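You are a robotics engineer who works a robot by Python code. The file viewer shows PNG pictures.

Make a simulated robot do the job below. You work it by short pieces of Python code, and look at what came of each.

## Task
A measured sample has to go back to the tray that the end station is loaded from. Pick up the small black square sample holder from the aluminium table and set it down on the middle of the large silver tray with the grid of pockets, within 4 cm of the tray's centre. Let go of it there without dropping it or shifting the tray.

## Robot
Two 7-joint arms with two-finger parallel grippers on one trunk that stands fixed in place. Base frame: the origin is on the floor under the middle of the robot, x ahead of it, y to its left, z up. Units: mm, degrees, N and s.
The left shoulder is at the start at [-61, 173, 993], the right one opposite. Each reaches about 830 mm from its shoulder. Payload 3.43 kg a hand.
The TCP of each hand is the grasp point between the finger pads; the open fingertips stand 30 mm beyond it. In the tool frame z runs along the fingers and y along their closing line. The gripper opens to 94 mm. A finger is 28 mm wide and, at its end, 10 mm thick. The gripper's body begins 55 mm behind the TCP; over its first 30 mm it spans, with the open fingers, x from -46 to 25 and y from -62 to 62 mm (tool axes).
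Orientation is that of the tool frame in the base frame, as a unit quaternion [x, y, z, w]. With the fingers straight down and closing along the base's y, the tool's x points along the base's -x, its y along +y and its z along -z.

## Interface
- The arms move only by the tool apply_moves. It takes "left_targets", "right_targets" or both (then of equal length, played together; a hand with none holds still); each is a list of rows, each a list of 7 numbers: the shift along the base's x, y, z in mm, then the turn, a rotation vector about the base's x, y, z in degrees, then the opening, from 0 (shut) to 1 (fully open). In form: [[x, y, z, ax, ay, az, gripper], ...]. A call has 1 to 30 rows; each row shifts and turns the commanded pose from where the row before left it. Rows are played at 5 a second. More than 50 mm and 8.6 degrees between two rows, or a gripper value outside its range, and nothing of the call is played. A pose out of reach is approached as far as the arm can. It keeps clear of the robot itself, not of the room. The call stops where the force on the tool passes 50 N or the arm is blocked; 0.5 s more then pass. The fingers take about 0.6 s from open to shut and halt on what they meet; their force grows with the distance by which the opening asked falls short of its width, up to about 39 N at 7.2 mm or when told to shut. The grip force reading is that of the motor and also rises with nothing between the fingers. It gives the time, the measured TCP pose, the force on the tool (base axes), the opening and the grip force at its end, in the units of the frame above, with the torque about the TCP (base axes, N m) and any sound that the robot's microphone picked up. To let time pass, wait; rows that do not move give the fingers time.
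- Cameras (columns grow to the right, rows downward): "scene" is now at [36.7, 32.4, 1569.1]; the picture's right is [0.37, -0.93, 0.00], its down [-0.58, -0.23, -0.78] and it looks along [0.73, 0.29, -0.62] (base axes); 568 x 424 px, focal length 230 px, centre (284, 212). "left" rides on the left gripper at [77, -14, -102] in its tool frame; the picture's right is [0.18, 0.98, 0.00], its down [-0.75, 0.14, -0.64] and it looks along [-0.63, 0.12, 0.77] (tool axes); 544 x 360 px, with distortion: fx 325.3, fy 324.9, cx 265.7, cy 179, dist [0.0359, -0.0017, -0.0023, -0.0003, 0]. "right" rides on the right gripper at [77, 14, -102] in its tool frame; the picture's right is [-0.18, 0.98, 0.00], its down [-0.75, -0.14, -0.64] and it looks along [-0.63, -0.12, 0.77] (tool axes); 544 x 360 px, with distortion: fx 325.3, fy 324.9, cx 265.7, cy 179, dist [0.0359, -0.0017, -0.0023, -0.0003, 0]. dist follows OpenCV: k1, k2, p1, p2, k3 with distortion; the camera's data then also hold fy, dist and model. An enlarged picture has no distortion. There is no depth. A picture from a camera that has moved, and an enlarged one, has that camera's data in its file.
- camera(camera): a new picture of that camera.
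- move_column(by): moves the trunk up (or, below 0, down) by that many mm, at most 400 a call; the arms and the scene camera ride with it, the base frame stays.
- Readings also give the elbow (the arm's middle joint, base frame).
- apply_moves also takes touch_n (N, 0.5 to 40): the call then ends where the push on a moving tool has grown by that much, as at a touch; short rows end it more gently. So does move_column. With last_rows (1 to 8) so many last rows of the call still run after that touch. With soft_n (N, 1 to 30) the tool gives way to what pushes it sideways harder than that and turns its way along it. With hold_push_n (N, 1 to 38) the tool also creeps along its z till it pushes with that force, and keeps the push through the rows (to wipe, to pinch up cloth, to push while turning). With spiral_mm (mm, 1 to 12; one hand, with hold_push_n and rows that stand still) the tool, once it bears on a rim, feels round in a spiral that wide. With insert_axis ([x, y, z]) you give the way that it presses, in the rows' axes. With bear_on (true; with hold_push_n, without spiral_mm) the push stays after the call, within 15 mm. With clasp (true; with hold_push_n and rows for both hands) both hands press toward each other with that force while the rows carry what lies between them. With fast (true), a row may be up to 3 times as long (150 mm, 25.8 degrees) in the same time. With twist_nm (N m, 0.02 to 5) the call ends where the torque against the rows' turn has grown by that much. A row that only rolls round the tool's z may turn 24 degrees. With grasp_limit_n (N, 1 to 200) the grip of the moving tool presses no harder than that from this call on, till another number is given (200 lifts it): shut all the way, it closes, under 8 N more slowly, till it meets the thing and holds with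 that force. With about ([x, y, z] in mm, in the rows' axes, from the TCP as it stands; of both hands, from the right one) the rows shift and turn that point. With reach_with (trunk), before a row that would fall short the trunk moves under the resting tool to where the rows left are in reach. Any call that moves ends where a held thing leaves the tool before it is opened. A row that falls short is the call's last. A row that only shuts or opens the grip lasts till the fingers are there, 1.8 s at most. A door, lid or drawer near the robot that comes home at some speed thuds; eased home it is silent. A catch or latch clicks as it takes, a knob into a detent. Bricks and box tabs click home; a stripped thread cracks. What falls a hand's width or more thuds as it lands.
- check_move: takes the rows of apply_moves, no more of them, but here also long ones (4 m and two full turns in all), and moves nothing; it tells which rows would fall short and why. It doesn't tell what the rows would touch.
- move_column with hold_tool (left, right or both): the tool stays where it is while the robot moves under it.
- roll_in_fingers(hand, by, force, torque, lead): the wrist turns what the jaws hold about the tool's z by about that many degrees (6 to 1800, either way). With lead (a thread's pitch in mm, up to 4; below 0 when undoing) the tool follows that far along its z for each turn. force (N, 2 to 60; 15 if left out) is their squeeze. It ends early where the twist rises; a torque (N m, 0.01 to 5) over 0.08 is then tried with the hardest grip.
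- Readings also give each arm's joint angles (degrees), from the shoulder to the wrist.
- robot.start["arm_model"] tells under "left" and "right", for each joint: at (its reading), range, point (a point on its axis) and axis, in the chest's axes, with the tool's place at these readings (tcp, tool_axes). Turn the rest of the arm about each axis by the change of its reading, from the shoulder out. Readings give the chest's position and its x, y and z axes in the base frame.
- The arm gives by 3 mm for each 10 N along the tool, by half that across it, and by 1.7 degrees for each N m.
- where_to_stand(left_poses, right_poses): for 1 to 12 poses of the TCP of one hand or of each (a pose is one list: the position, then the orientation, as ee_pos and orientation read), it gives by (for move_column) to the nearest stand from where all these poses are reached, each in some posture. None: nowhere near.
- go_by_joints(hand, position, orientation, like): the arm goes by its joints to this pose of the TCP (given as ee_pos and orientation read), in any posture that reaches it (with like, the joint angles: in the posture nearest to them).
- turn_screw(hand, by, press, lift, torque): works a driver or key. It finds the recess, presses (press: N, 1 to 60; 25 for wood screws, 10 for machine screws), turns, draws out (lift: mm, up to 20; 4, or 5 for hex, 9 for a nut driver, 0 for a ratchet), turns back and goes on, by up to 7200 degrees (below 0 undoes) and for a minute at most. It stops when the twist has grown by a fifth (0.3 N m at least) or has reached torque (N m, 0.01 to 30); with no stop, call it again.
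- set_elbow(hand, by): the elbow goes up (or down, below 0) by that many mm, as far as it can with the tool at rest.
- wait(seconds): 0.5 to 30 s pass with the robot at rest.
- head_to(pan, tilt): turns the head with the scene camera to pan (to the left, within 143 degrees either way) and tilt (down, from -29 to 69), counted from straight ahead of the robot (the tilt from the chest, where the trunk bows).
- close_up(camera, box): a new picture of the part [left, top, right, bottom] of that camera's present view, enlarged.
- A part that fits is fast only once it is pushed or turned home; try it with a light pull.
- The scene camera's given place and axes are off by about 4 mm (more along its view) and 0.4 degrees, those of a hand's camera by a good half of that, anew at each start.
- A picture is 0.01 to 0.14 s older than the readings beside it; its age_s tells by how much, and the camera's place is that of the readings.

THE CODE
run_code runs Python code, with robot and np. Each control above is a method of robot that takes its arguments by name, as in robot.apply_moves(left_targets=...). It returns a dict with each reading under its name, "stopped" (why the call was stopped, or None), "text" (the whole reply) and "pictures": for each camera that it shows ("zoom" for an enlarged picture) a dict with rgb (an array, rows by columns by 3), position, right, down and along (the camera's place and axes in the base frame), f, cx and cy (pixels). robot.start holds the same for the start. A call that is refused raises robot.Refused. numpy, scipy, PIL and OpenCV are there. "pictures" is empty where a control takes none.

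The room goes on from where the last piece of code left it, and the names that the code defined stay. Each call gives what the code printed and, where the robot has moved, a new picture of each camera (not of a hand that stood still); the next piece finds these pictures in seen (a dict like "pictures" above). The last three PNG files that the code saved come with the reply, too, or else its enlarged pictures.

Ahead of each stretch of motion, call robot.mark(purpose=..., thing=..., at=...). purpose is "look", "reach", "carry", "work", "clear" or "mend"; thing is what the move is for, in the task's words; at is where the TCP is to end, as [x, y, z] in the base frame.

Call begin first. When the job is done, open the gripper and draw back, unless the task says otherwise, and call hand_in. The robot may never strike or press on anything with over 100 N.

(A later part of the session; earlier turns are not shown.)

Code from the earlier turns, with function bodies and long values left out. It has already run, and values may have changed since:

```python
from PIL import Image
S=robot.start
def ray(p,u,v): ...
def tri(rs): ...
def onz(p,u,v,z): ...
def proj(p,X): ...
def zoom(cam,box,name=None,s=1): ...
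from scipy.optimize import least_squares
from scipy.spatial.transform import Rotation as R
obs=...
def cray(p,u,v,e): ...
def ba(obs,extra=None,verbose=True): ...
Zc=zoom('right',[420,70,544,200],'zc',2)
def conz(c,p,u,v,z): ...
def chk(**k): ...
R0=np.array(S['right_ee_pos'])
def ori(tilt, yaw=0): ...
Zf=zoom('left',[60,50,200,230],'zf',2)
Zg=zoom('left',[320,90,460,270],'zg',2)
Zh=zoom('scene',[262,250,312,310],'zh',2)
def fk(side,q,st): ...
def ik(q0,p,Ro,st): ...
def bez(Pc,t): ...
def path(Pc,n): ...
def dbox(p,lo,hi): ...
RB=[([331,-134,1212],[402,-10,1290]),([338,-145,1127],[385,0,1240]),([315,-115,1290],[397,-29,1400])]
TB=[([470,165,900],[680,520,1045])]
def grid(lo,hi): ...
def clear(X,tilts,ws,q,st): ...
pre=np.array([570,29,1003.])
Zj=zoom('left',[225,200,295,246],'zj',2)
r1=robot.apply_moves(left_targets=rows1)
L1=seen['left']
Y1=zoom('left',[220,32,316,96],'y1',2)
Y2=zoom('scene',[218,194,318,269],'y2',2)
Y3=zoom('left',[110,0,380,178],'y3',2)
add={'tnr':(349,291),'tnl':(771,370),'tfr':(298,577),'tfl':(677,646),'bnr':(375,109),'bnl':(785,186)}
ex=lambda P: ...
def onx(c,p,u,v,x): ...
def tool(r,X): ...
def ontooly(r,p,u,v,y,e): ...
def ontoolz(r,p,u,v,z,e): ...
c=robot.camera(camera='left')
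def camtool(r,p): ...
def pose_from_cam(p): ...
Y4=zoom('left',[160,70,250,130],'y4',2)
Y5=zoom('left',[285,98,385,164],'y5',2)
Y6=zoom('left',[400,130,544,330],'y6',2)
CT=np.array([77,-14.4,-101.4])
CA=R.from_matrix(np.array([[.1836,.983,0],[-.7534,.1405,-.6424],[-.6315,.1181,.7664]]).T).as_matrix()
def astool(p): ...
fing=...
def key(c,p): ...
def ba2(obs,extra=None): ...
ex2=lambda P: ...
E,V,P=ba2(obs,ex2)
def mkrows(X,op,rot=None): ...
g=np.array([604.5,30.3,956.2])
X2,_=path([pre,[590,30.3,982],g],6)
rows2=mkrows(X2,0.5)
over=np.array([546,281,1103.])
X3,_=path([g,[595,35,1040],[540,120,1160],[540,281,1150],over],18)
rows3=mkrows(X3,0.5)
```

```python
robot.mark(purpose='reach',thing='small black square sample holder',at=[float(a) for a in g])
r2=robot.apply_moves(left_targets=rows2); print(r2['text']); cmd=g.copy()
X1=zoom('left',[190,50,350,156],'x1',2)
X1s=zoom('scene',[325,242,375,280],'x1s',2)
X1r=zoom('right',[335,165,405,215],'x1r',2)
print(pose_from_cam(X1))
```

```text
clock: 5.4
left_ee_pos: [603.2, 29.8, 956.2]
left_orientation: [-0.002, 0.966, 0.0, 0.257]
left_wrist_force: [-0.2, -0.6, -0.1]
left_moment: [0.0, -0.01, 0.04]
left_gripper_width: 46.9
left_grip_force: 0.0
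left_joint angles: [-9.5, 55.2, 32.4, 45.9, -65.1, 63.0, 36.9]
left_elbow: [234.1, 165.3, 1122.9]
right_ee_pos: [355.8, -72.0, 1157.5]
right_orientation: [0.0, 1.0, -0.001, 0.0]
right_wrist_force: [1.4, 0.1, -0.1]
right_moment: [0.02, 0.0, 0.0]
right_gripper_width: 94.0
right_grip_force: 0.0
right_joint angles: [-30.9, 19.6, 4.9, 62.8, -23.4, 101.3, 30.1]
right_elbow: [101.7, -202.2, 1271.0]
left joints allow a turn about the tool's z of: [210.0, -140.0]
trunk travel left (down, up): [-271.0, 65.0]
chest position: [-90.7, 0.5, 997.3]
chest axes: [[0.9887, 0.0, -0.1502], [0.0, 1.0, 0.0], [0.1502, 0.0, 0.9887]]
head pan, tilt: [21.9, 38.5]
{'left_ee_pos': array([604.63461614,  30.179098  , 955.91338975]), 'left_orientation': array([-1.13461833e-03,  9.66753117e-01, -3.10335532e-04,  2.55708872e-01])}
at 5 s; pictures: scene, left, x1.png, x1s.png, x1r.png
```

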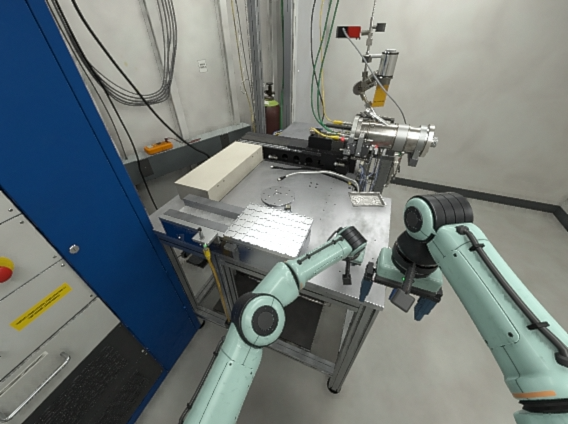

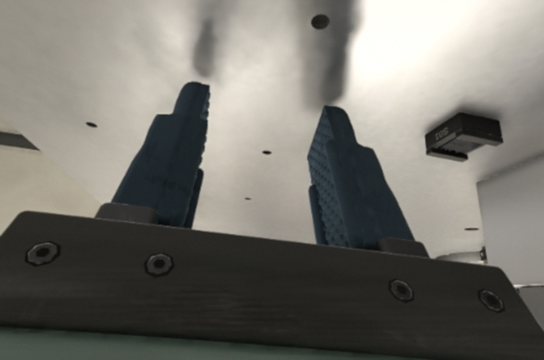

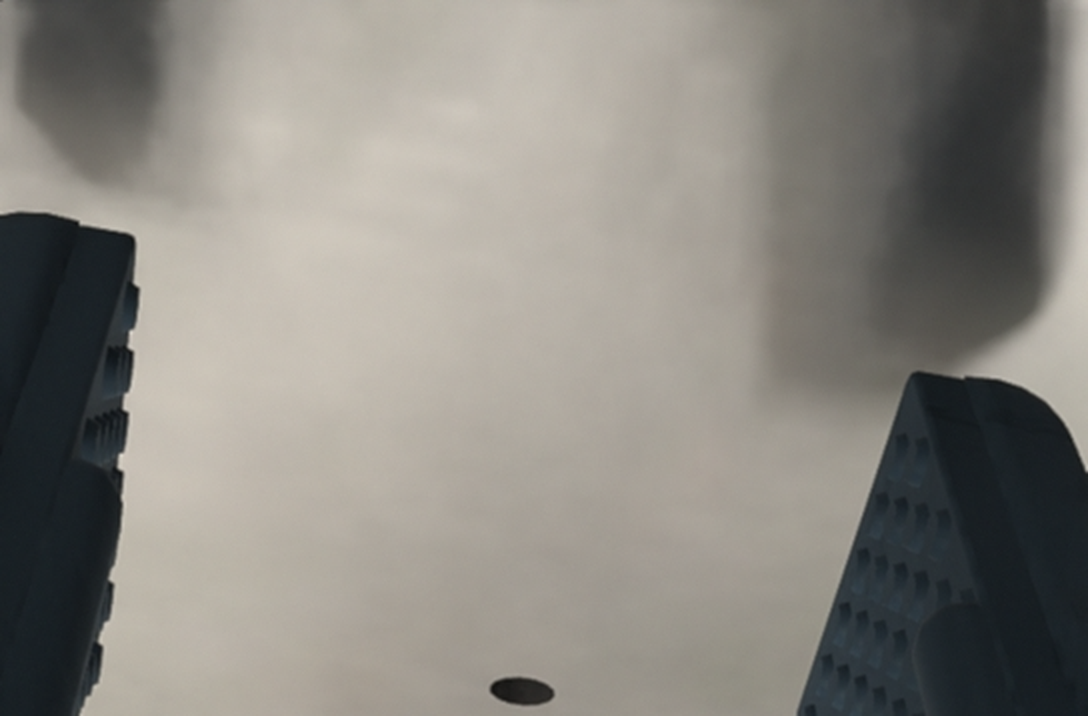

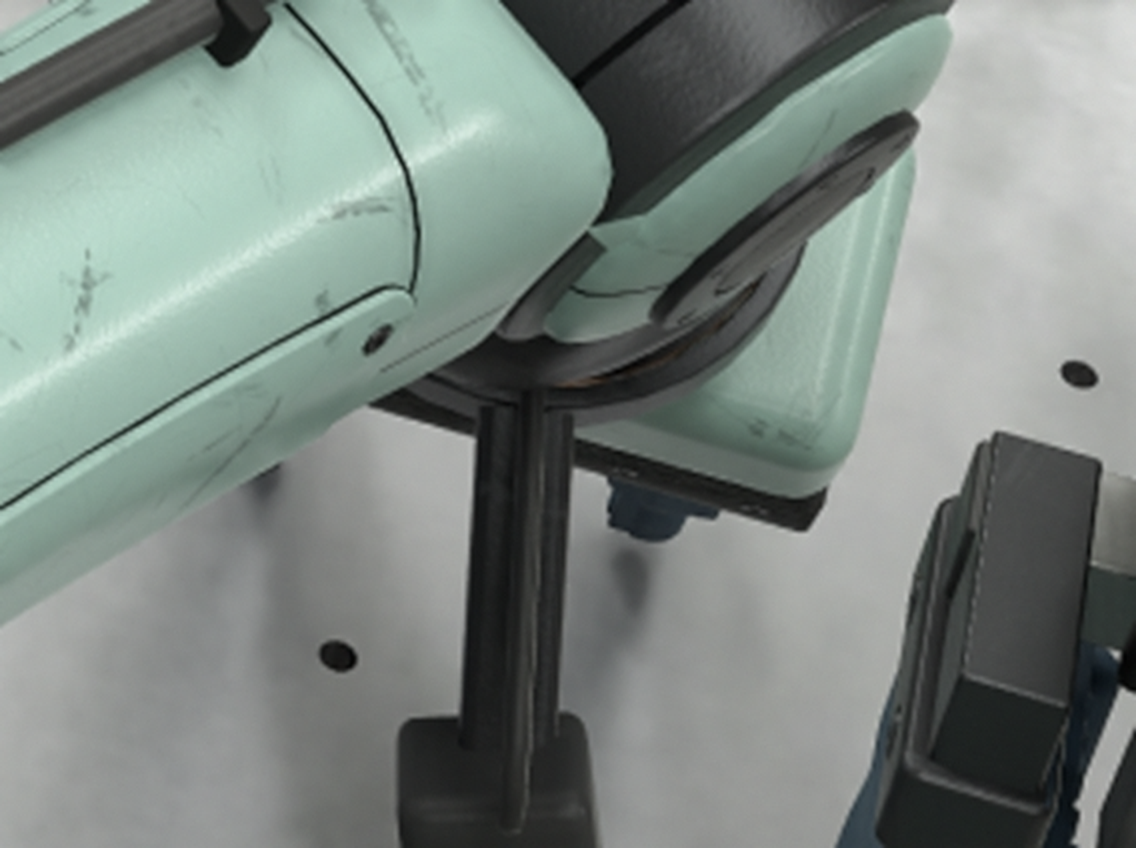

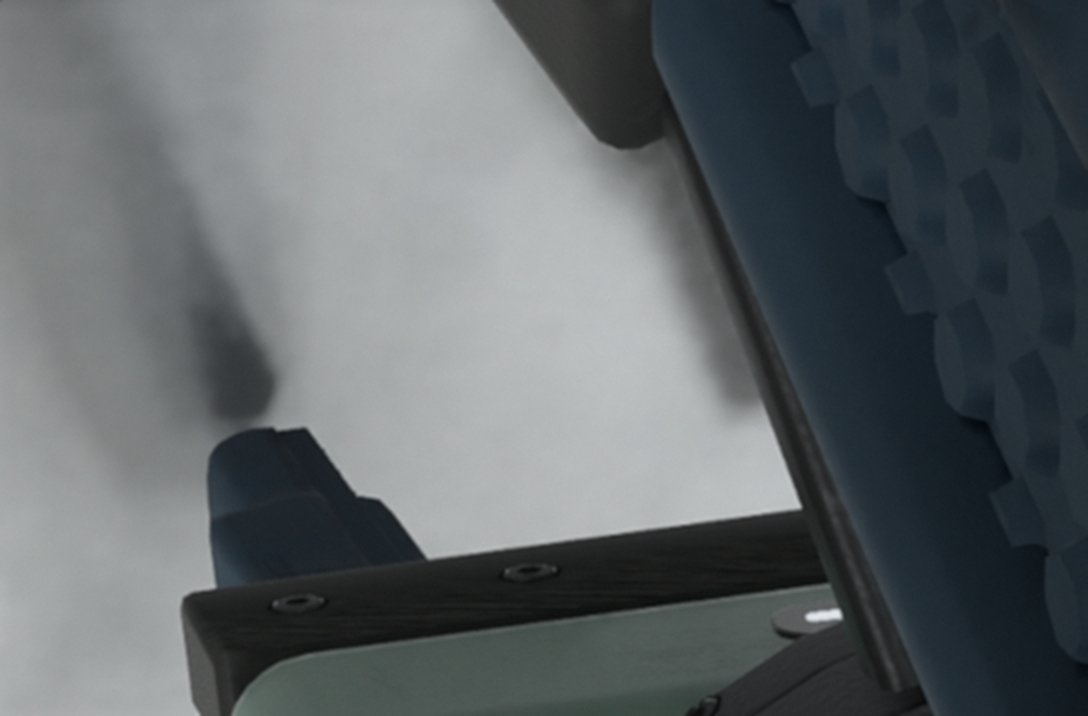

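```python
L2=seen['left']
W1=zoom('left',[412,102,514,170],'w1',2)
W2=zoom('left',[60,0,544,320],'w2',2)
W3=zoom('right',[380,90,544,220],'w3',2)
print(conz('l',L2,461,112,918.7),conz('l',L2,499,121,918.7),conz('l',L2,425,135,918.7))
```

```text
[602.  114.  918.7] [603.7 133.5 918.7] [623.9 112.  918.7]
at 5 s; pictures: w1.png, w2.png, w3.png
```

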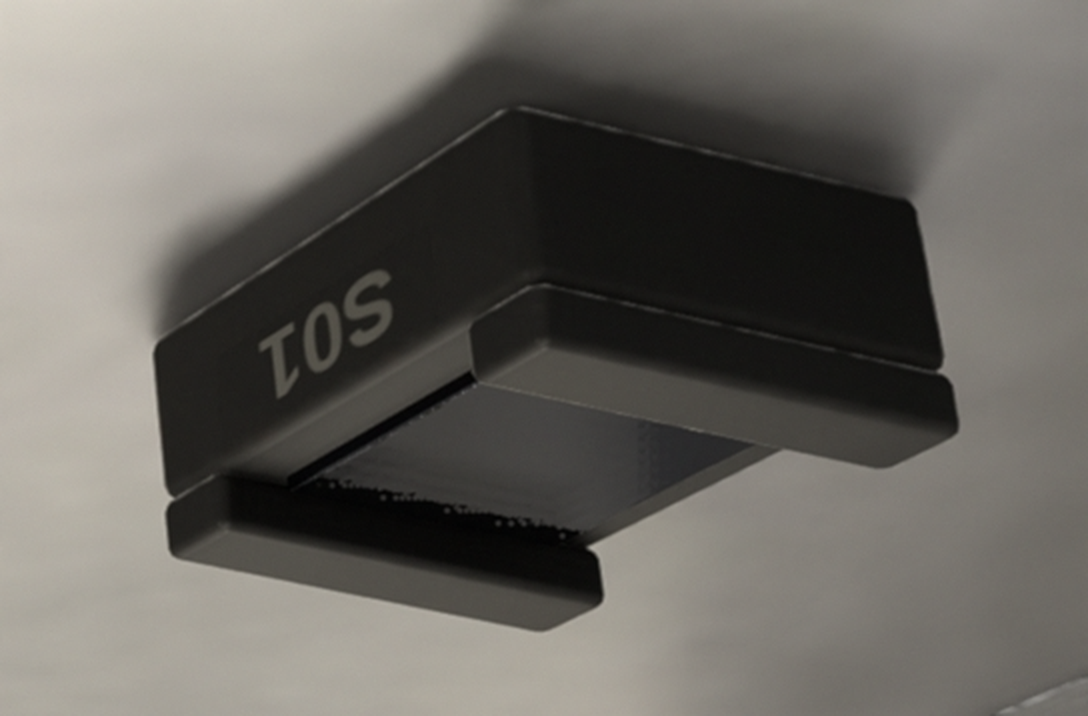

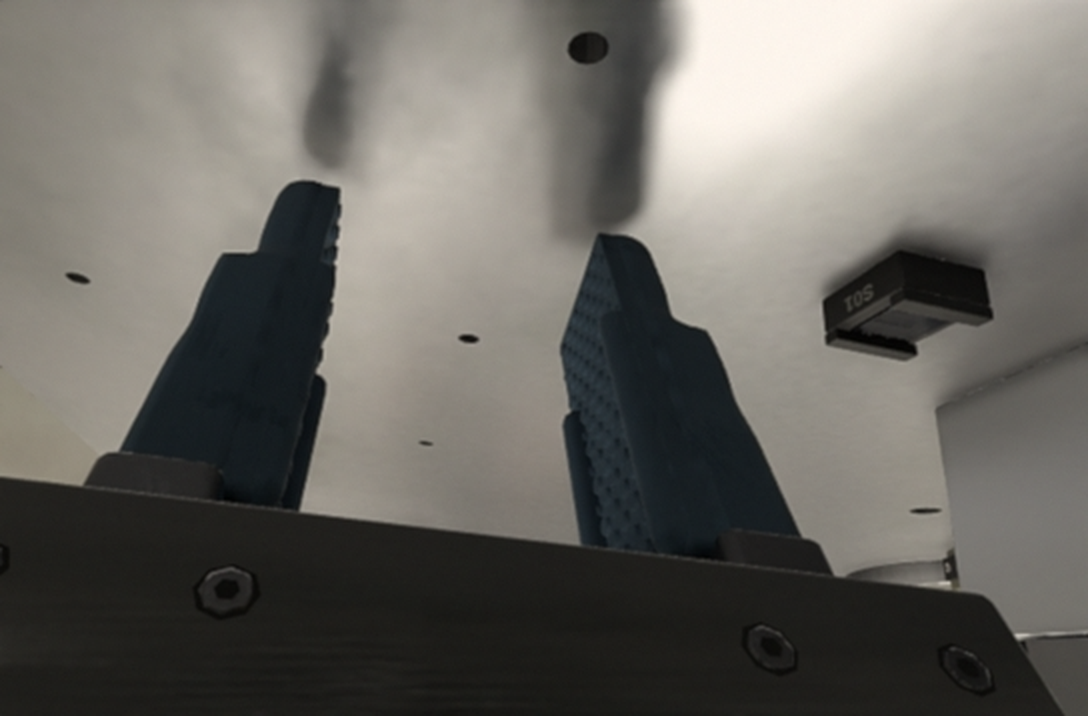

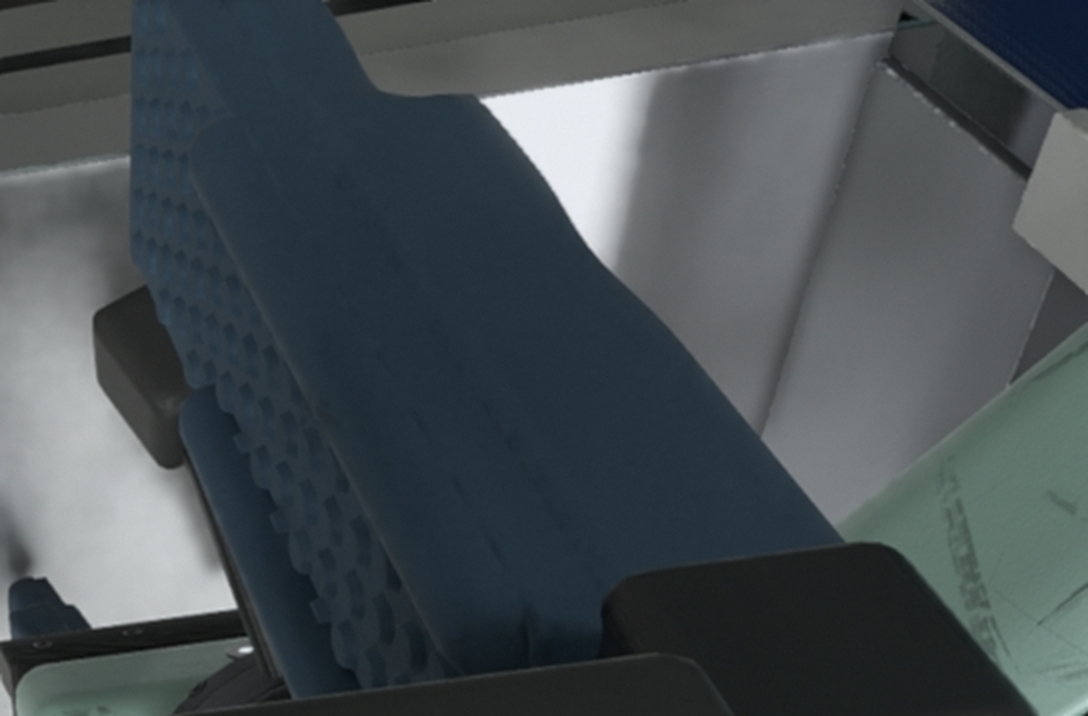

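```python
def tz(p,u,v,z,e=E['l']):
    o,d=cray(astool(p),u,v,e); return (o+d*(z-o[2])/d[2]).round(1)
def tx(p,u,v,x,e=E['l']):
    o,d=cray(astool(p),u,v,e); return (o+d*(x-o[0])/d[0]).round(1)
for uv in((22,210),(515,267),(0,237),(543,305)): print(uv,tz(L2,*uv,-55),tx(L2,*uv,25))
for n,uv in dict(bnr=(515,104),bnl=(915,201),bfr=(152,346)).items(): print(n,conz('l',W1,uv[0]/2,uv[1]/2,918.7))
for n,uv in dict(tnr=(547,346),tnl=(960,428),tfr=(170,556),tfl=(545,633)).items(): print(n,conz('l',W1,uv[0]/2,uv[1]/2,929.7))
for n,uv in dict(h1=(588,47),h2=(469,339),h3=(78,278),h4=(426,443),wallfar=(938,408),wall=(1086,342)).items(): print(n,conz('l',W2,uv[0]/2,uv[1]/2,918.7))
print('wall r',conz('r',W3,880/2,62/2,918.7),conz('r',W3,764/2,435/2,918.7))
V1=zoom('scene',[350,190,470,330],'v1',2)
V2=zoom('right',[340,100,544,235],'v2',2)
V3=zoom('scene',[280,205,380,295],'v3',2)
```

```text
(22, 210) [ 23.4 -47.6 -55. ] [ 25.  -46.5 -56.4]
(515, 267) [ 23.9  50.8 -55. ] [ 25.   49.4 -55.9]
(0, 237) [ 14.8 -53.6 -55. ] [ 25.  -46.5 -62.4]
(543, 305) [ 11.4  67.2 -55. ] [ 25.   49.6 -64.3]
bnr [601.8 113.4 918.7]
bnl [603.3 133.3 918.7]
bfr [624.  111.8 918.7]
tnr [602.4 113.8 929.7]
tnl [603.1 133.2 929.7]
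tfr [624.1 111.7 929.7]
tfl [625.5 132.  929.7]
h1 [570.3  40.1 918.7]
h2 [670.7  40.  918.7]
h3 [670.3 -60.3 918.7]
h4 [769.5  39.8 918.7]
wallfar [668.6 178.  918.7]
wall [622.4 177.  918.7]
wall r [497.3 177.8 918.7] [596.5 177.2 918.7]
at 5 s; pictures: v1.png, v2.png, v3.png
```

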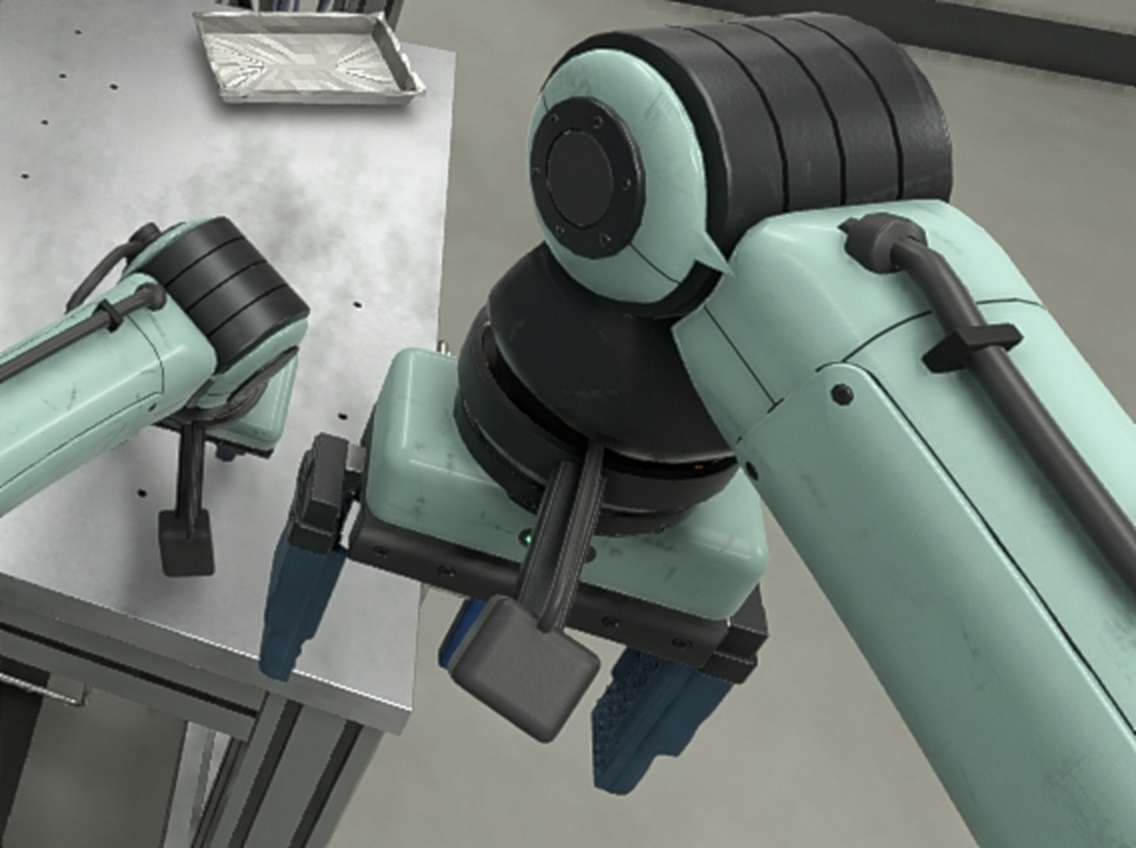

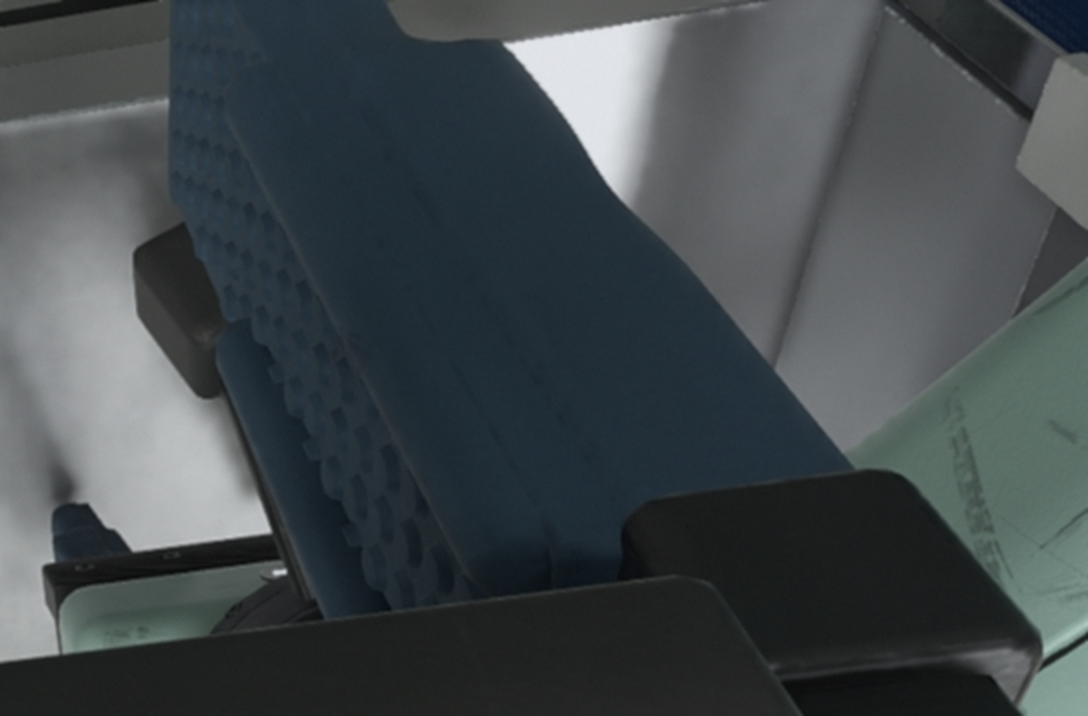

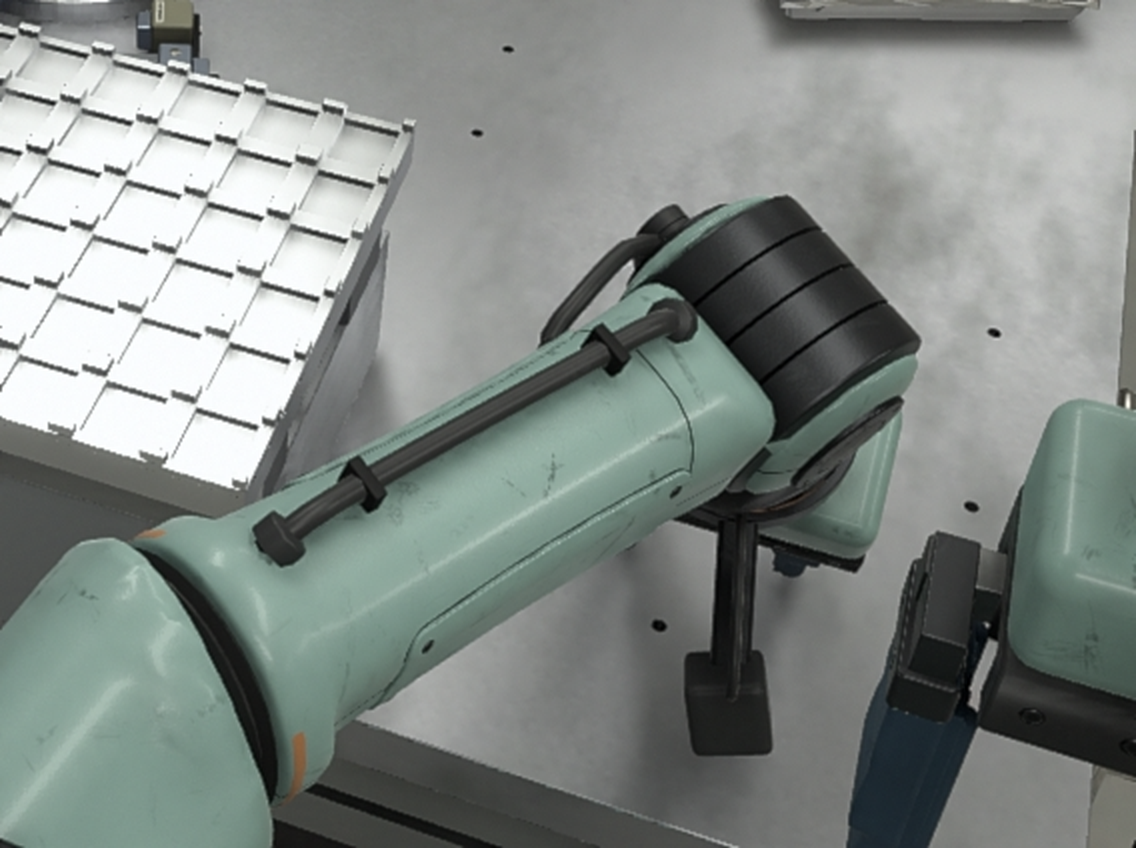

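```python
def ctri(l): 
    X,e=tri([cray(p,u/2,v/2,E[c]) for c,p,u,v in l]); return X.round(1),e
print('block',ctri([('s',Zh,680,278),('r',Zc,1057,222),('l',Zf,965,515)]))
print('block',ctri([('s',Zh,680,278),('r',Zc,1057,222)]))
print('block far',ctri([('s',Zh,709,207),('r',Zc,1013,335)]))
def ony(c,p,u,v,y):
    o,d=cray(p,u,v,E[c]); return (o+d*(y-o[1])/d[1]).round(1)
for uv in((707,47),(736,323),(798,310),(817,474),(920,487)): print(uv,ony('l',Y6,uv[0]/2,uv[1]/2,177.5),onx('l',Y6,uv[0]/2,uv[1]/2,668))
print('tray edge',onx('l',Zj,125/2,5/2,473),onx('l',Zj,110/2,146/2,473),onx('l',Zj,106/2,178/2,473))
# right gripper body side (y=-72+49)
for uv in((400,350),(367,440),(345,550),(385,520)): print('body',ony('s',V1,uv[0]/2,uv[1]/2,-23)-R0)
ROLL=6
g2=np.array([608.7,117.3,955.7])
X4,u4=path([g,[600,40,992],[603,114,1000],[606,114,990],g2],11)
ro=ROLL*np.clip(u4/0.6,0,1); op4=0.5-0.1*np.clip(u4/0.3,0,1)
q=np.array(r2['left_joint angles'])
HB=([601.5,111.5,918],[625.5,133.5,930])
for p,a,o in zip(X4,ro,op4):
    Ro=R.from_euler('x',a,degrees=True)*ori(30); w=o*94
    F=Ro.apply(np.vstack([grid([-14,w/2,0],[14,w/2+10,30]),grid([-14,-w/2-10,0],[14,-w/2,30])]))+p
    B=Ro.apply(grid([-46,-50,-125],[25,50,-55]))+p
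    q,e=ik(q,p,Ro,r2); J,_,_=fk('left',q,r2); FA=np.array([J[4]+(J[5]-J[4])*t for t in np.linspace(0,1,20)])
    print(p.round(1),round(a,1),round(w),'finger-holder',dbox(F,*HB).min().round(1),'finger-table',(F[:,2].min()-918.7).round(1),'body-tray',dbox(B,[470,170,900],[670,430,1045]).min().round(1),'arm',(dbox(FA,*TB[0]).min()-45).round())
rows4=mkrows(X4,op4[1:],[[b-a,0,0] for a,b in zip(ro,ro[1:])]); chk(left_targets=rows4)
```

```text
block (array([478.3, 172.4, 975. ]), [0.9, 0.4, 1.1])
block (array([476.9, 171.3, 976.2]), [0.1, 0.1])
block far (array([500.8, 172.6, 973.9]), [0.9, 0.9])
(707, 47) [668.7 177.5 918.4] [668.  176.9 918.8]
(736, 323) [668.9 177.5 981.2] [668.  176.8 981.5]
(798, 310) [651.7 177.5 982.6] [668.  191.2 976.9]
(817, 474) [ 652.1  177.5 1013. ] [ 668.   190.8 1009.9]
(920, 487) [ 630.2  177.5 1017.2] [ 668.   213.3 1010. ]
tray edge [ 473.   170.3 1025.6] [ 473.   170.3 1042.4] [ 473.   170.3 1046.1]
body [ 12.3  49.  107.4]
body [ 9.2 49.  70.2]
body [-21.2  49.   53.9]
body [-52.5  49.  108.5]
[604.5  30.3 956.2] 0.0 47 finger-holder 47.7 finger-table 4.5 body-tray 89.7 arm 89.0
[603.9  32.  960.8] 0.4 46 finger-holder 46.4 finger-table 8.9 body-tray 88.2 arm 92.0
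[603.2  36.8 968.1] 1.1 44 finger-holder 42.7 finger-table 15.8 body-tray 83.9 arm 95.0
[602.6  45.4 975.8] 2.1 41 finger-holder 37.4 finger-table 23.1 body-tray 75.9 arm 98.0
[602.4  57.3 982.6] 3.2 38 finger-holder 31.8 finger-table 29.4 body-tray 64.7 arm 98.0
[602.6  71.5 987.5] 4.4 38 finger-holder 28.3 finger-table 33.8 body-tray 51.4 arm 98.0
[603.2  86.6 989.9] 5.6 38 finger-holder 29.1 finger-table 35.6 body-tray 37.0 arm 95.0
[604.4 101.4 988.3] 6.0 38 finger-holder 27.5 finger-table 33.8 body-tray 22.5 arm 89.0
[606.1 112.  980.1] 6.0 38 finger-holder 19.3 finger-table 25.6 body-tray 12.0 arm 79.0
[607.5 115.7 969.2] 6.0 38 finger-holder 9.4 finger-table 14.7 body-tray 8.3 arm 68.0
[608.3 116.8 960.6] 6.0 38 finger-holder 5.5 finger-table 6.1 body-tray 7.1 arm 61.0
[608.7 117.3 955.7] 6.0 38 finger-holder 5.4 finger-table 1.2 body-tray 6.6 arm 57.0
every row is in reach
at 5 s; pictures: scene
```

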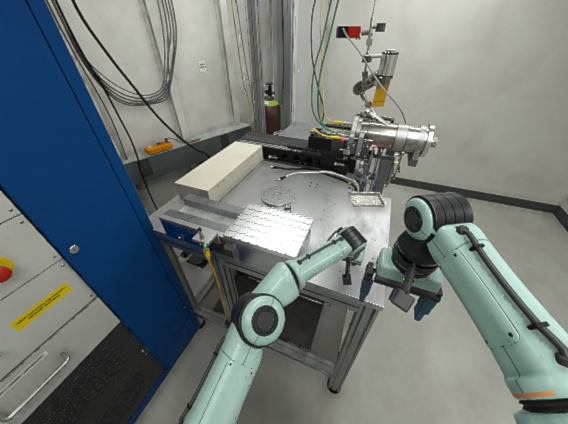

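```python
robot.mark(purpose='reach',thing='small black square sample holder',at=[float(a) for a in g2])
r3=robot.apply_moves(left_targets=rows4); print(r3['text']); cmd=g2.copy()
U1=zoom('left',[190,50,350,156],'u1',2)
U2=zoom('scene',[290,220,350,275],'u2',2)
print(pose_from_cam(U1))
```

```text
clock: 8.0
left_ee_pos: [610.1, 117.7, 956.2]
left_orientation: [0.014, 0.965, 0.05, 0.258]
left_wrist_force: [-0.1, -0.1, -0.8]
left_moment: [0.03, 0.01, 0.01]
left_gripper_width: 37.8
left_grip_force: 0.0
left_joint angles: [-1.4, 50.1, 32.8, 51.5, -67.0, 61.9, 31.6]
left_elbow: [228.4, 212.7, 1130.8]
right_ee_pos: [355.9, -71.9, 1157.5]
right_orientation: [0.0, 1.0, -0.001, 0.0]
right_wrist_force: [-0.4, 0.0, -0.6]
right_moment: [0.02, -0.03, -0.01]
right_gripper_width: 94.0
right_grip_force: 0.1
right_joint angles: [-30.9, 19.7, 4.9, 62.6, -23.4, 101.4, 30.1]
right_elbow: [104.2, -204.6, 1268.2]
left joints allow a turn about the tool's z of: [200.0, -140.0]
trunk travel left (down, up): [-271.0, 65.0]
chest position: [-90.7, 0.5, 997.0]
chest axes: [[0.9886, 0.0, -0.1505], [0.0, 1.0, 0.0], [0.1505, 0.0, 0.9886]]
head pan, tilt: [21.9, 38.5]
{'left_ee_pos': array([607.91102255, 118.5588947 , 955.45146531]), 'left_orientation': array([0.01227519, 0.96496048, 0.05062093, 0.25717332])}
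at 8 s; pictures: scene, left, u1.png, u2.png
```

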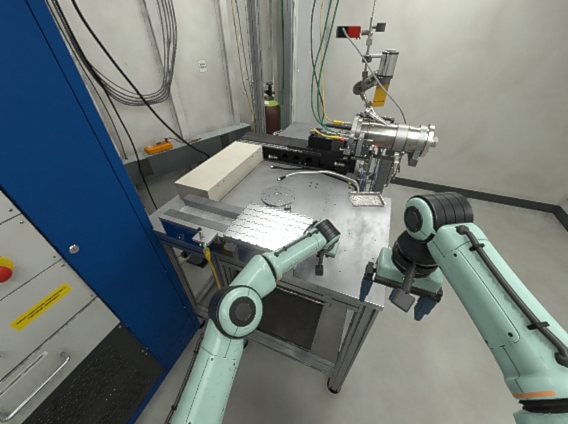

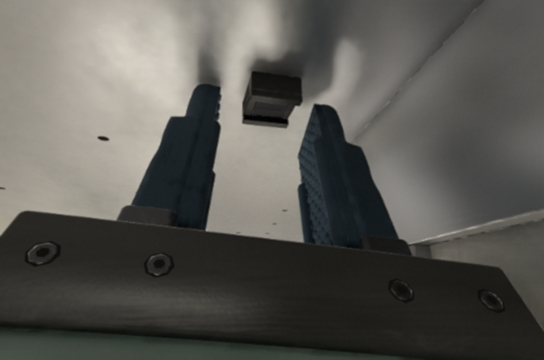

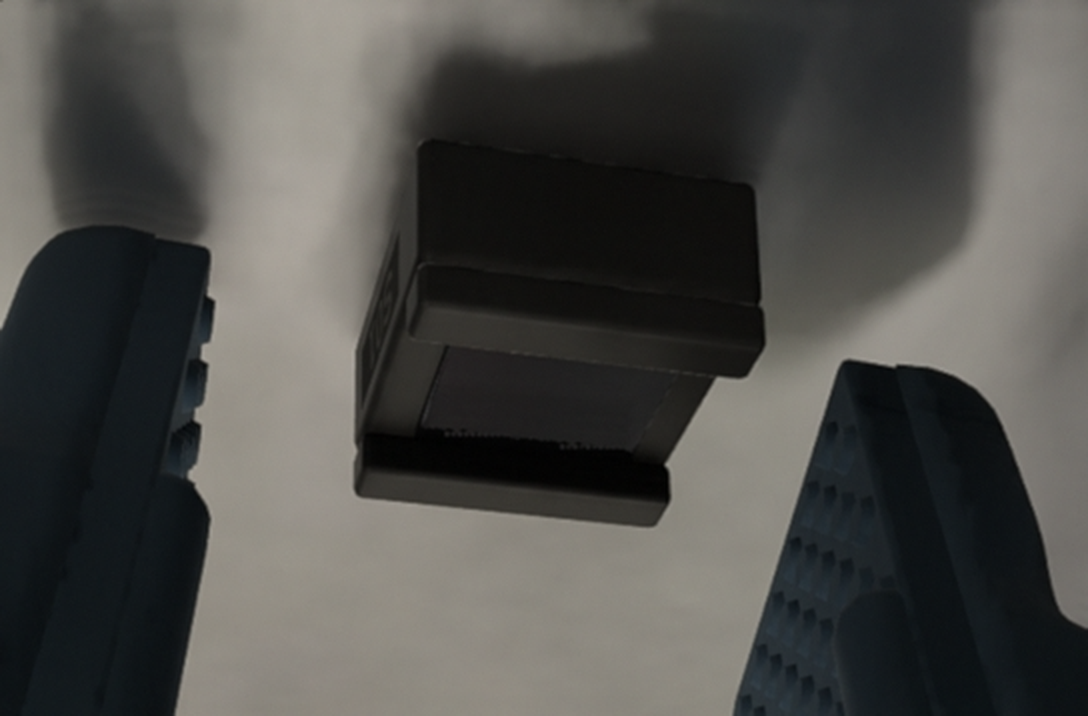

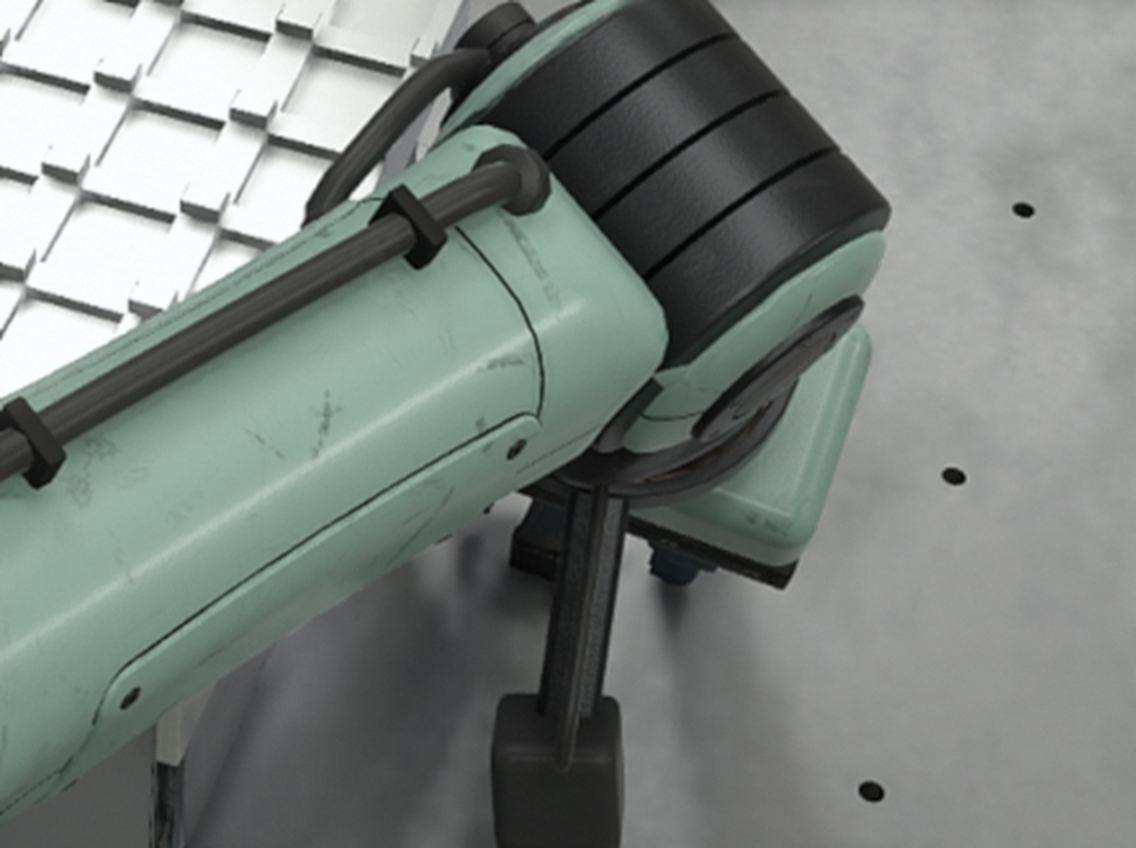

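```python
r4=robot.apply_moves(left_targets=[[0,0,0,0,0,0,0]],grasp_limit_n=15); print(r4['text'])
def bright(p,name,g=0.55):
    im=Image.fromarray((255*(p['rgb']/255.)**g).astype(np.uint8)); im.resize((im.width*2,im.height*2),Image.LANCZOS).save(name+'.png')
U3=zoom('left',[210,55,330,135]); bright(U3,'u3')
```

```text
clock: 9.5
left_ee_pos: [610.1, 117.9, 956.1]
left_orientation: [0.013, 0.965, 0.05, 0.257]
left_wrist_force: [-0.2, 0.5, 0.0]
left_mean force: [0.11, 0.2, 0.1]
left_moment: [0.0, -0.01, 0.02]
left_gripper_width: 19.9
left_grip_force: 15.0
left_joint angles: [-1.4, 50.1, 32.8, 51.6, -67.0, 61.9, 31.6]
left_elbow: [228.4, 212.7, 1130.8]
right_ee_pos: [355.8, -72.0, 1157.5]
right_orientation: [0.0, 1.0, -0.001, 0.0]
right_wrist_force: [0.1, 0.3, -0.1]
right_mean force: [-0.09, 0.15, 0.12]
right_moment: [0.03, 0.0, 0.0]
right_gripper_width: 94.0
right_grip_force: 0.1
right_joint angles: [-30.9, 19.7, 4.9, 62.7, -23.4, 101.4, 30.1]
right_elbow: [104.2, -204.6, 1268.2]
left joints allow a turn about the tool's z of: [200.0, -140.0]
trunk travel left (down, up): [-271.0, 65.0]
chest position: [-90.7, 0.5, 997.0]
chest axes: [[0.9886, 0.0, -0.1504], [0.0, 1.0, 0.0], [0.1504, 0.0, 0.9886]]
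head pan, tilt: [21.9, 38.5]
at 10 s; pictures: scene, left, u3.png
```

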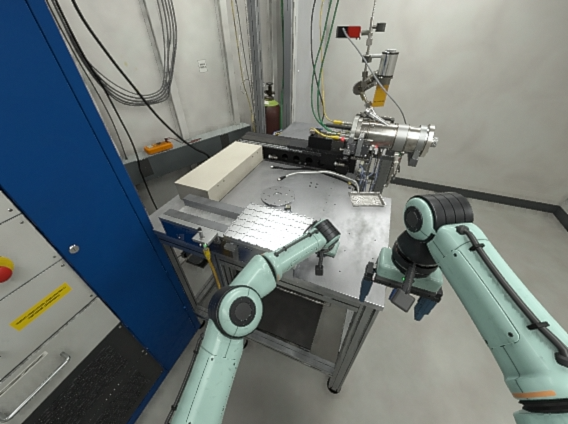

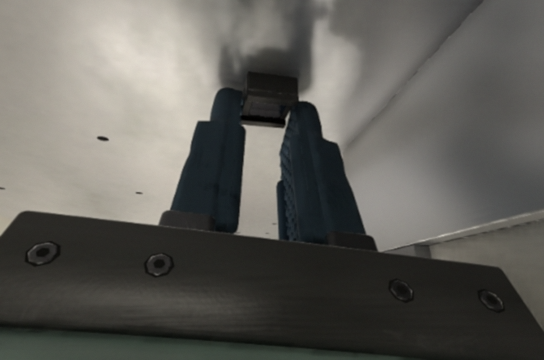

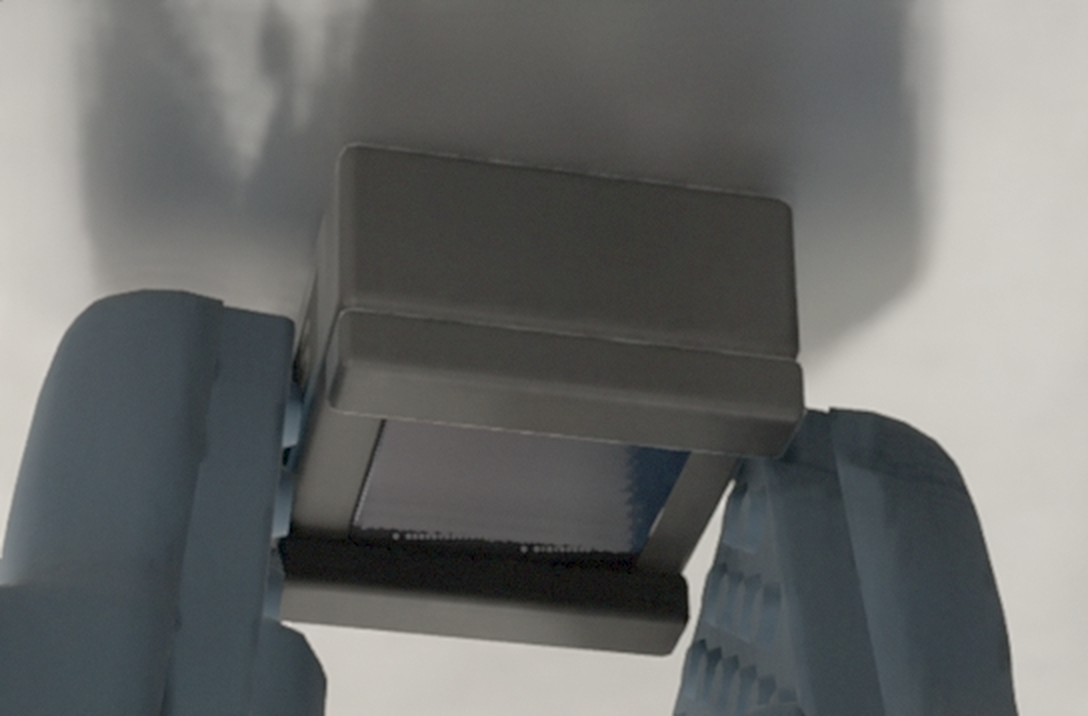

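```python
LX,LY,HZ=21.5,20.0,11.2
def model(LX=LX,LY=LY,HZ=HZ):
    return {a+b+c:np.array([(-LX/2 if b=='n' else LX/2),(-LY/2 if c=='r' else LY/2),{'b':0,'m':8,'t':HZ}[a]]) for a in'bmt' for b in'nf' for c in'rl'}
def fitholder(p,pts,x0):
    M=model()
    def f(x):
        Rh=R.from_rotvec(np.radians(x[3:])); r=[]
        for k,(u,v) in pts.items():
            o,d=cray(p,u/2,v/2,E['l']); r.append(np.cross(Rh.apply(M[k])+x[:3]-o,d))
        return np.concatenate(r)
    s=least_squares(f,x0); return s.x.round(1),round(float(np.sqrt(2*s.cost/len(pts))),2)
print(fitholder(Y1,add,[610,30,919,0,0,0]))
print(fitholder(W1,dict(bnr=(515,104),bnl=(915,201),bfr=(152,346),tnr=(547,346),tnl=(960,428),tfr=(170,556),tfl=(545,633)),[613,122,919,0,0,0]))
print(fitholder(U1,dict(bnr=(420,138),bnl=(755,183),mnr=(420,264),mnl=(763,305),tnr=(419,307),tnl=(765,345),tfr=(353,496),tfl=(657,529)),[613,122,919,0,0,0]))
pts3=dict(bnr=(342,142),bnl=(793,199),mnr=(342,307),mnl=(802,360),tnr=(342,365),tnl=(805,414),tfl=(670,658))
print(fitholder(U3,pts3,[613,122,919,0,0,0]))
for k,z in (('bnr',918.7),('bnl',918.7),('tnl',929.9),('tfl',929.9)): print(k,conz('l',U3,pts3[k][0]/2,pts3[k][1]/2,z))
pc=pose_from_cam(U3); print(pc,[ (R.from_quat(pc['left_orientation']).apply([14,s*10,30])+pc['left_ee_pos']).round(1) for s in(-1,1)])
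zt=1044.2
for n,uv in dict(fl=(375,96),fr=(1078,271),nl=(68,453),c=(592,355),c1=(689,383),c2=(548,424),c3=(646,453)).items(): print(n,conz('s',Y2,uv[0]/2,uv[1]/2,zt))
```

```text
(array([ 6.092e+02,  3.000e+01,  9.193e+02,  1.000e-01, -8.000e-01,
        2.000e-01]), 0.08)
(array([ 6.121e+02,  1.212e+02,  9.197e+02, -6.000e-01, -4.000e-01,
       -4.800e+00]), 0.18)
(array([ 6.106e+02,  1.227e+02,  9.203e+02, -3.000e-01,  4.000e-01,
       -3.800e+00]), 0.17)
(array([ 6.109e+02,  1.217e+02,  9.204e+02, -3.000e-01,  1.000e-01,
       -3.000e+00]), 0.14)
bnr [601.8 112.5 918.7]
bnl [602.8 132.9 918.7]
tnl [602.8 132.9 929.9]
tfl [625.1 131.8 929.9]
{'left_ee_pos': array([607.91177864, 118.7809257 , 955.46242139]), 'left_orientation': array([0.012164  , 0.96494994, 0.05062207, 0.2572179 ])} [array([610.7, 112.3, 921.6]), array([610.7, 132.2, 923.7])]
fl [ 661.8  421.  1044.2]
fr [ 662.4  172.1 1044.2]
nl [ 473.6  419.3 1044.2]
c [ 569.1  296.8 1044.2]
c1 [ 568.6  264.8 1044.2]
c2 [ 536.7  296.1 1044.2]
c3 [ 536.4  264.6 1044.2]
at 10 s; pictures: none, as the robot has not moved
```

```python
over=np.array([548.5,277,1106.])
X5,u5=path([g2,[603,108,1050],[580,85,1160],[550,240,1150],[548.5,277,1135],over],20)
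for p in X5:
    Ro=R.from_euler('x',6,degrees=True)*ori(30)
    F=Ro.apply(grid([-14,-28,-55],[22,28,36]))+p
    B=Ro.apply(grid([-55,-50,-125],[25,50,-55]))+p
    Cm=Ro.apply(grid([55,-40,-135],[110,12,-85]))+p
    print(p.round(1),[dbox(A,[470,170,900],[670,430,1047]).min().round(1) for A in (F,B,Cm)],round(min(dbox(np.vstack([B,Cm]),*b).min() for b in RB)))
rows5=mkrows(X5,0); chk(left_targets=rows5)
```

```text
[608.7 117.3 955.7] [np.float64(20.4), np.float64(6.6), np.float64(42.7)] 147
[608.3 116.7 961.4] [np.float64(21.0), np.float64(7.2), np.float64(43.3)] 143
[607.7 115.8 970.4] [np.float64(22.0), np.float64(8.2), np.float64(44.2)] 135
[606.6 114.6 982.2] [np.float64(23.2), np.float64(9.4), np.float64(45.4)] 126
[605.  113.4 996.6] [np.float64(24.4), np.float64(10.6), np.float64(46.7)] 115
[ 602.9  112.6 1013.1] [np.float64(25.2), np.float64(13.0), np.float64(47.7)] 103
[ 600.1  112.7 1031.3] [np.float64(25.0), np.float64(26.9), np.float64(48.1)] 93
[ 596.4  114.8 1050.7] [np.float64(23.0), np.float64(44.8), np.float64(52.2)] 86
[ 591.8  119.6 1070.6] [np.float64(18.1), np.float64(63.9), np.float64(61.4)] 86
[ 586.4  128.3 1089.7] [np.float64(10.1), np.float64(82.3), np.float64(73.2)] 91
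[ 580.4  141.3 1106.5] [np.float64(20.5), np.float64(97.6), np.float64(85.9)] 100
[ 574.2  157.9 1119.6] [np.float64(31.3), np.float64(108.8), np.float64(98.1)] 115
[ 568.5  176.7 1128.7] [np.float64(38.4), np.float64(115.8), np.float64(106.8)] 132
[ 563.3  196.3 1134. ] [np.float64(42.1), np.float64(119.0), np.float64(111.7)] 151
[ 558.8  215.6 1136.1] [np.float64(44.2), np.float64(119.0), np.float64(114.4)] 170
[ 555.1  233.6 1135.4] [np.float64(43.5), np.float64(118.1), np.float64(115.4)] 188
[ 552.2  249.7 1132.3] [np.float64(40.4), np.float64(115.0), np.float64(114.1)] 203
[ 550.1  263.  1127. ] [np.float64(35.2), np.float64(109.7), np.float64(110.6)] 216
[ 548.9  272.2 1119.7] [np.float64(27.8), np.float64(102.4), np.float64(104.8)] 226
[ 548.5  276.3 1111.7] [np.float64(19.8), np.float64(94.4), np.float64(98.0)] 230
[ 548.5  277.  1106. ] [np.float64(14.1), np.float64(88.7), np.float64(93.2)] 230
every row is in reach
at 10 s; pictures: scene
```

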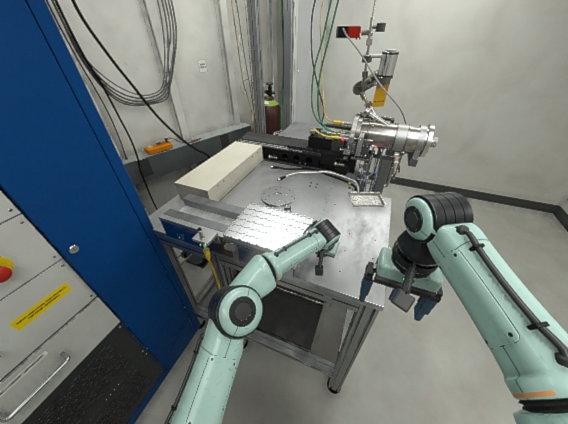

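```python
X5,u5=path([g2,[603,106,1060],[580,72,1170],[550,235,1155],[548.5,277,1135],over],20)
rows5=mkrows(X5,0)
robot.mark(purpose='carry',thing='small black square sample holder',at=[548.5,277,1073])
r5=robot.apply_moves(left_targets=rows5[:2]); print(r5['text'][:330])
U4=zoom('left',[210,55,330,135]); bright(U4,'u4')
chk(left_targets=rows5[2:]); print(X5.round())
```

```text
clock: 10.4
left_ee_pos: [607.5, 115.3, 971.0]
left_orientation: [0.014, 0.965, 0.051, 0.258]
left_wrist_force: [-0.1, 0.2, -0.6]
left_moment: [-0.01, -0.01, 0.03]
left_gripper_width: 19.9
left_grip_force: 15.2
left_joint angles: [-2.6, 49.7, 33.0, 49.6, -66.3, 63.9, 30.3]
left_elbow: [229.4, 210.5, 1138.9]
right_ee_pos: [355.9,
every row is in reach
[[ 609.  117.  956.]
 [ 608.  117.  962.]
 [ 608.  116.  971.]
 [ 607.  114.  983.]
 [ 605.  112.  998.]
 [ 603.  111. 1015.]
 [ 601.  110. 1034.]
 [ 597.  111. 1055.]
 [ 592.  114. 1076.]
 [ 587.  122. 1096.]
 [ 580.  135. 1114.]
 [ 574.  152. 1127.]
 [ 568.  173. 1135.]
 [ 563.  193. 1140.]
 [ 558.  213. 1140.]
 [ 555.  232. 1138.]
 [ 552.  249. 1134.]
 [ 550.  262. 1128.]
 [ 549.  272. 1120.]
 [ 549.  276. 1112.]
 [ 548.  277. 1106.]]
at 10 s; pictures: scene, left, u4.png
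```

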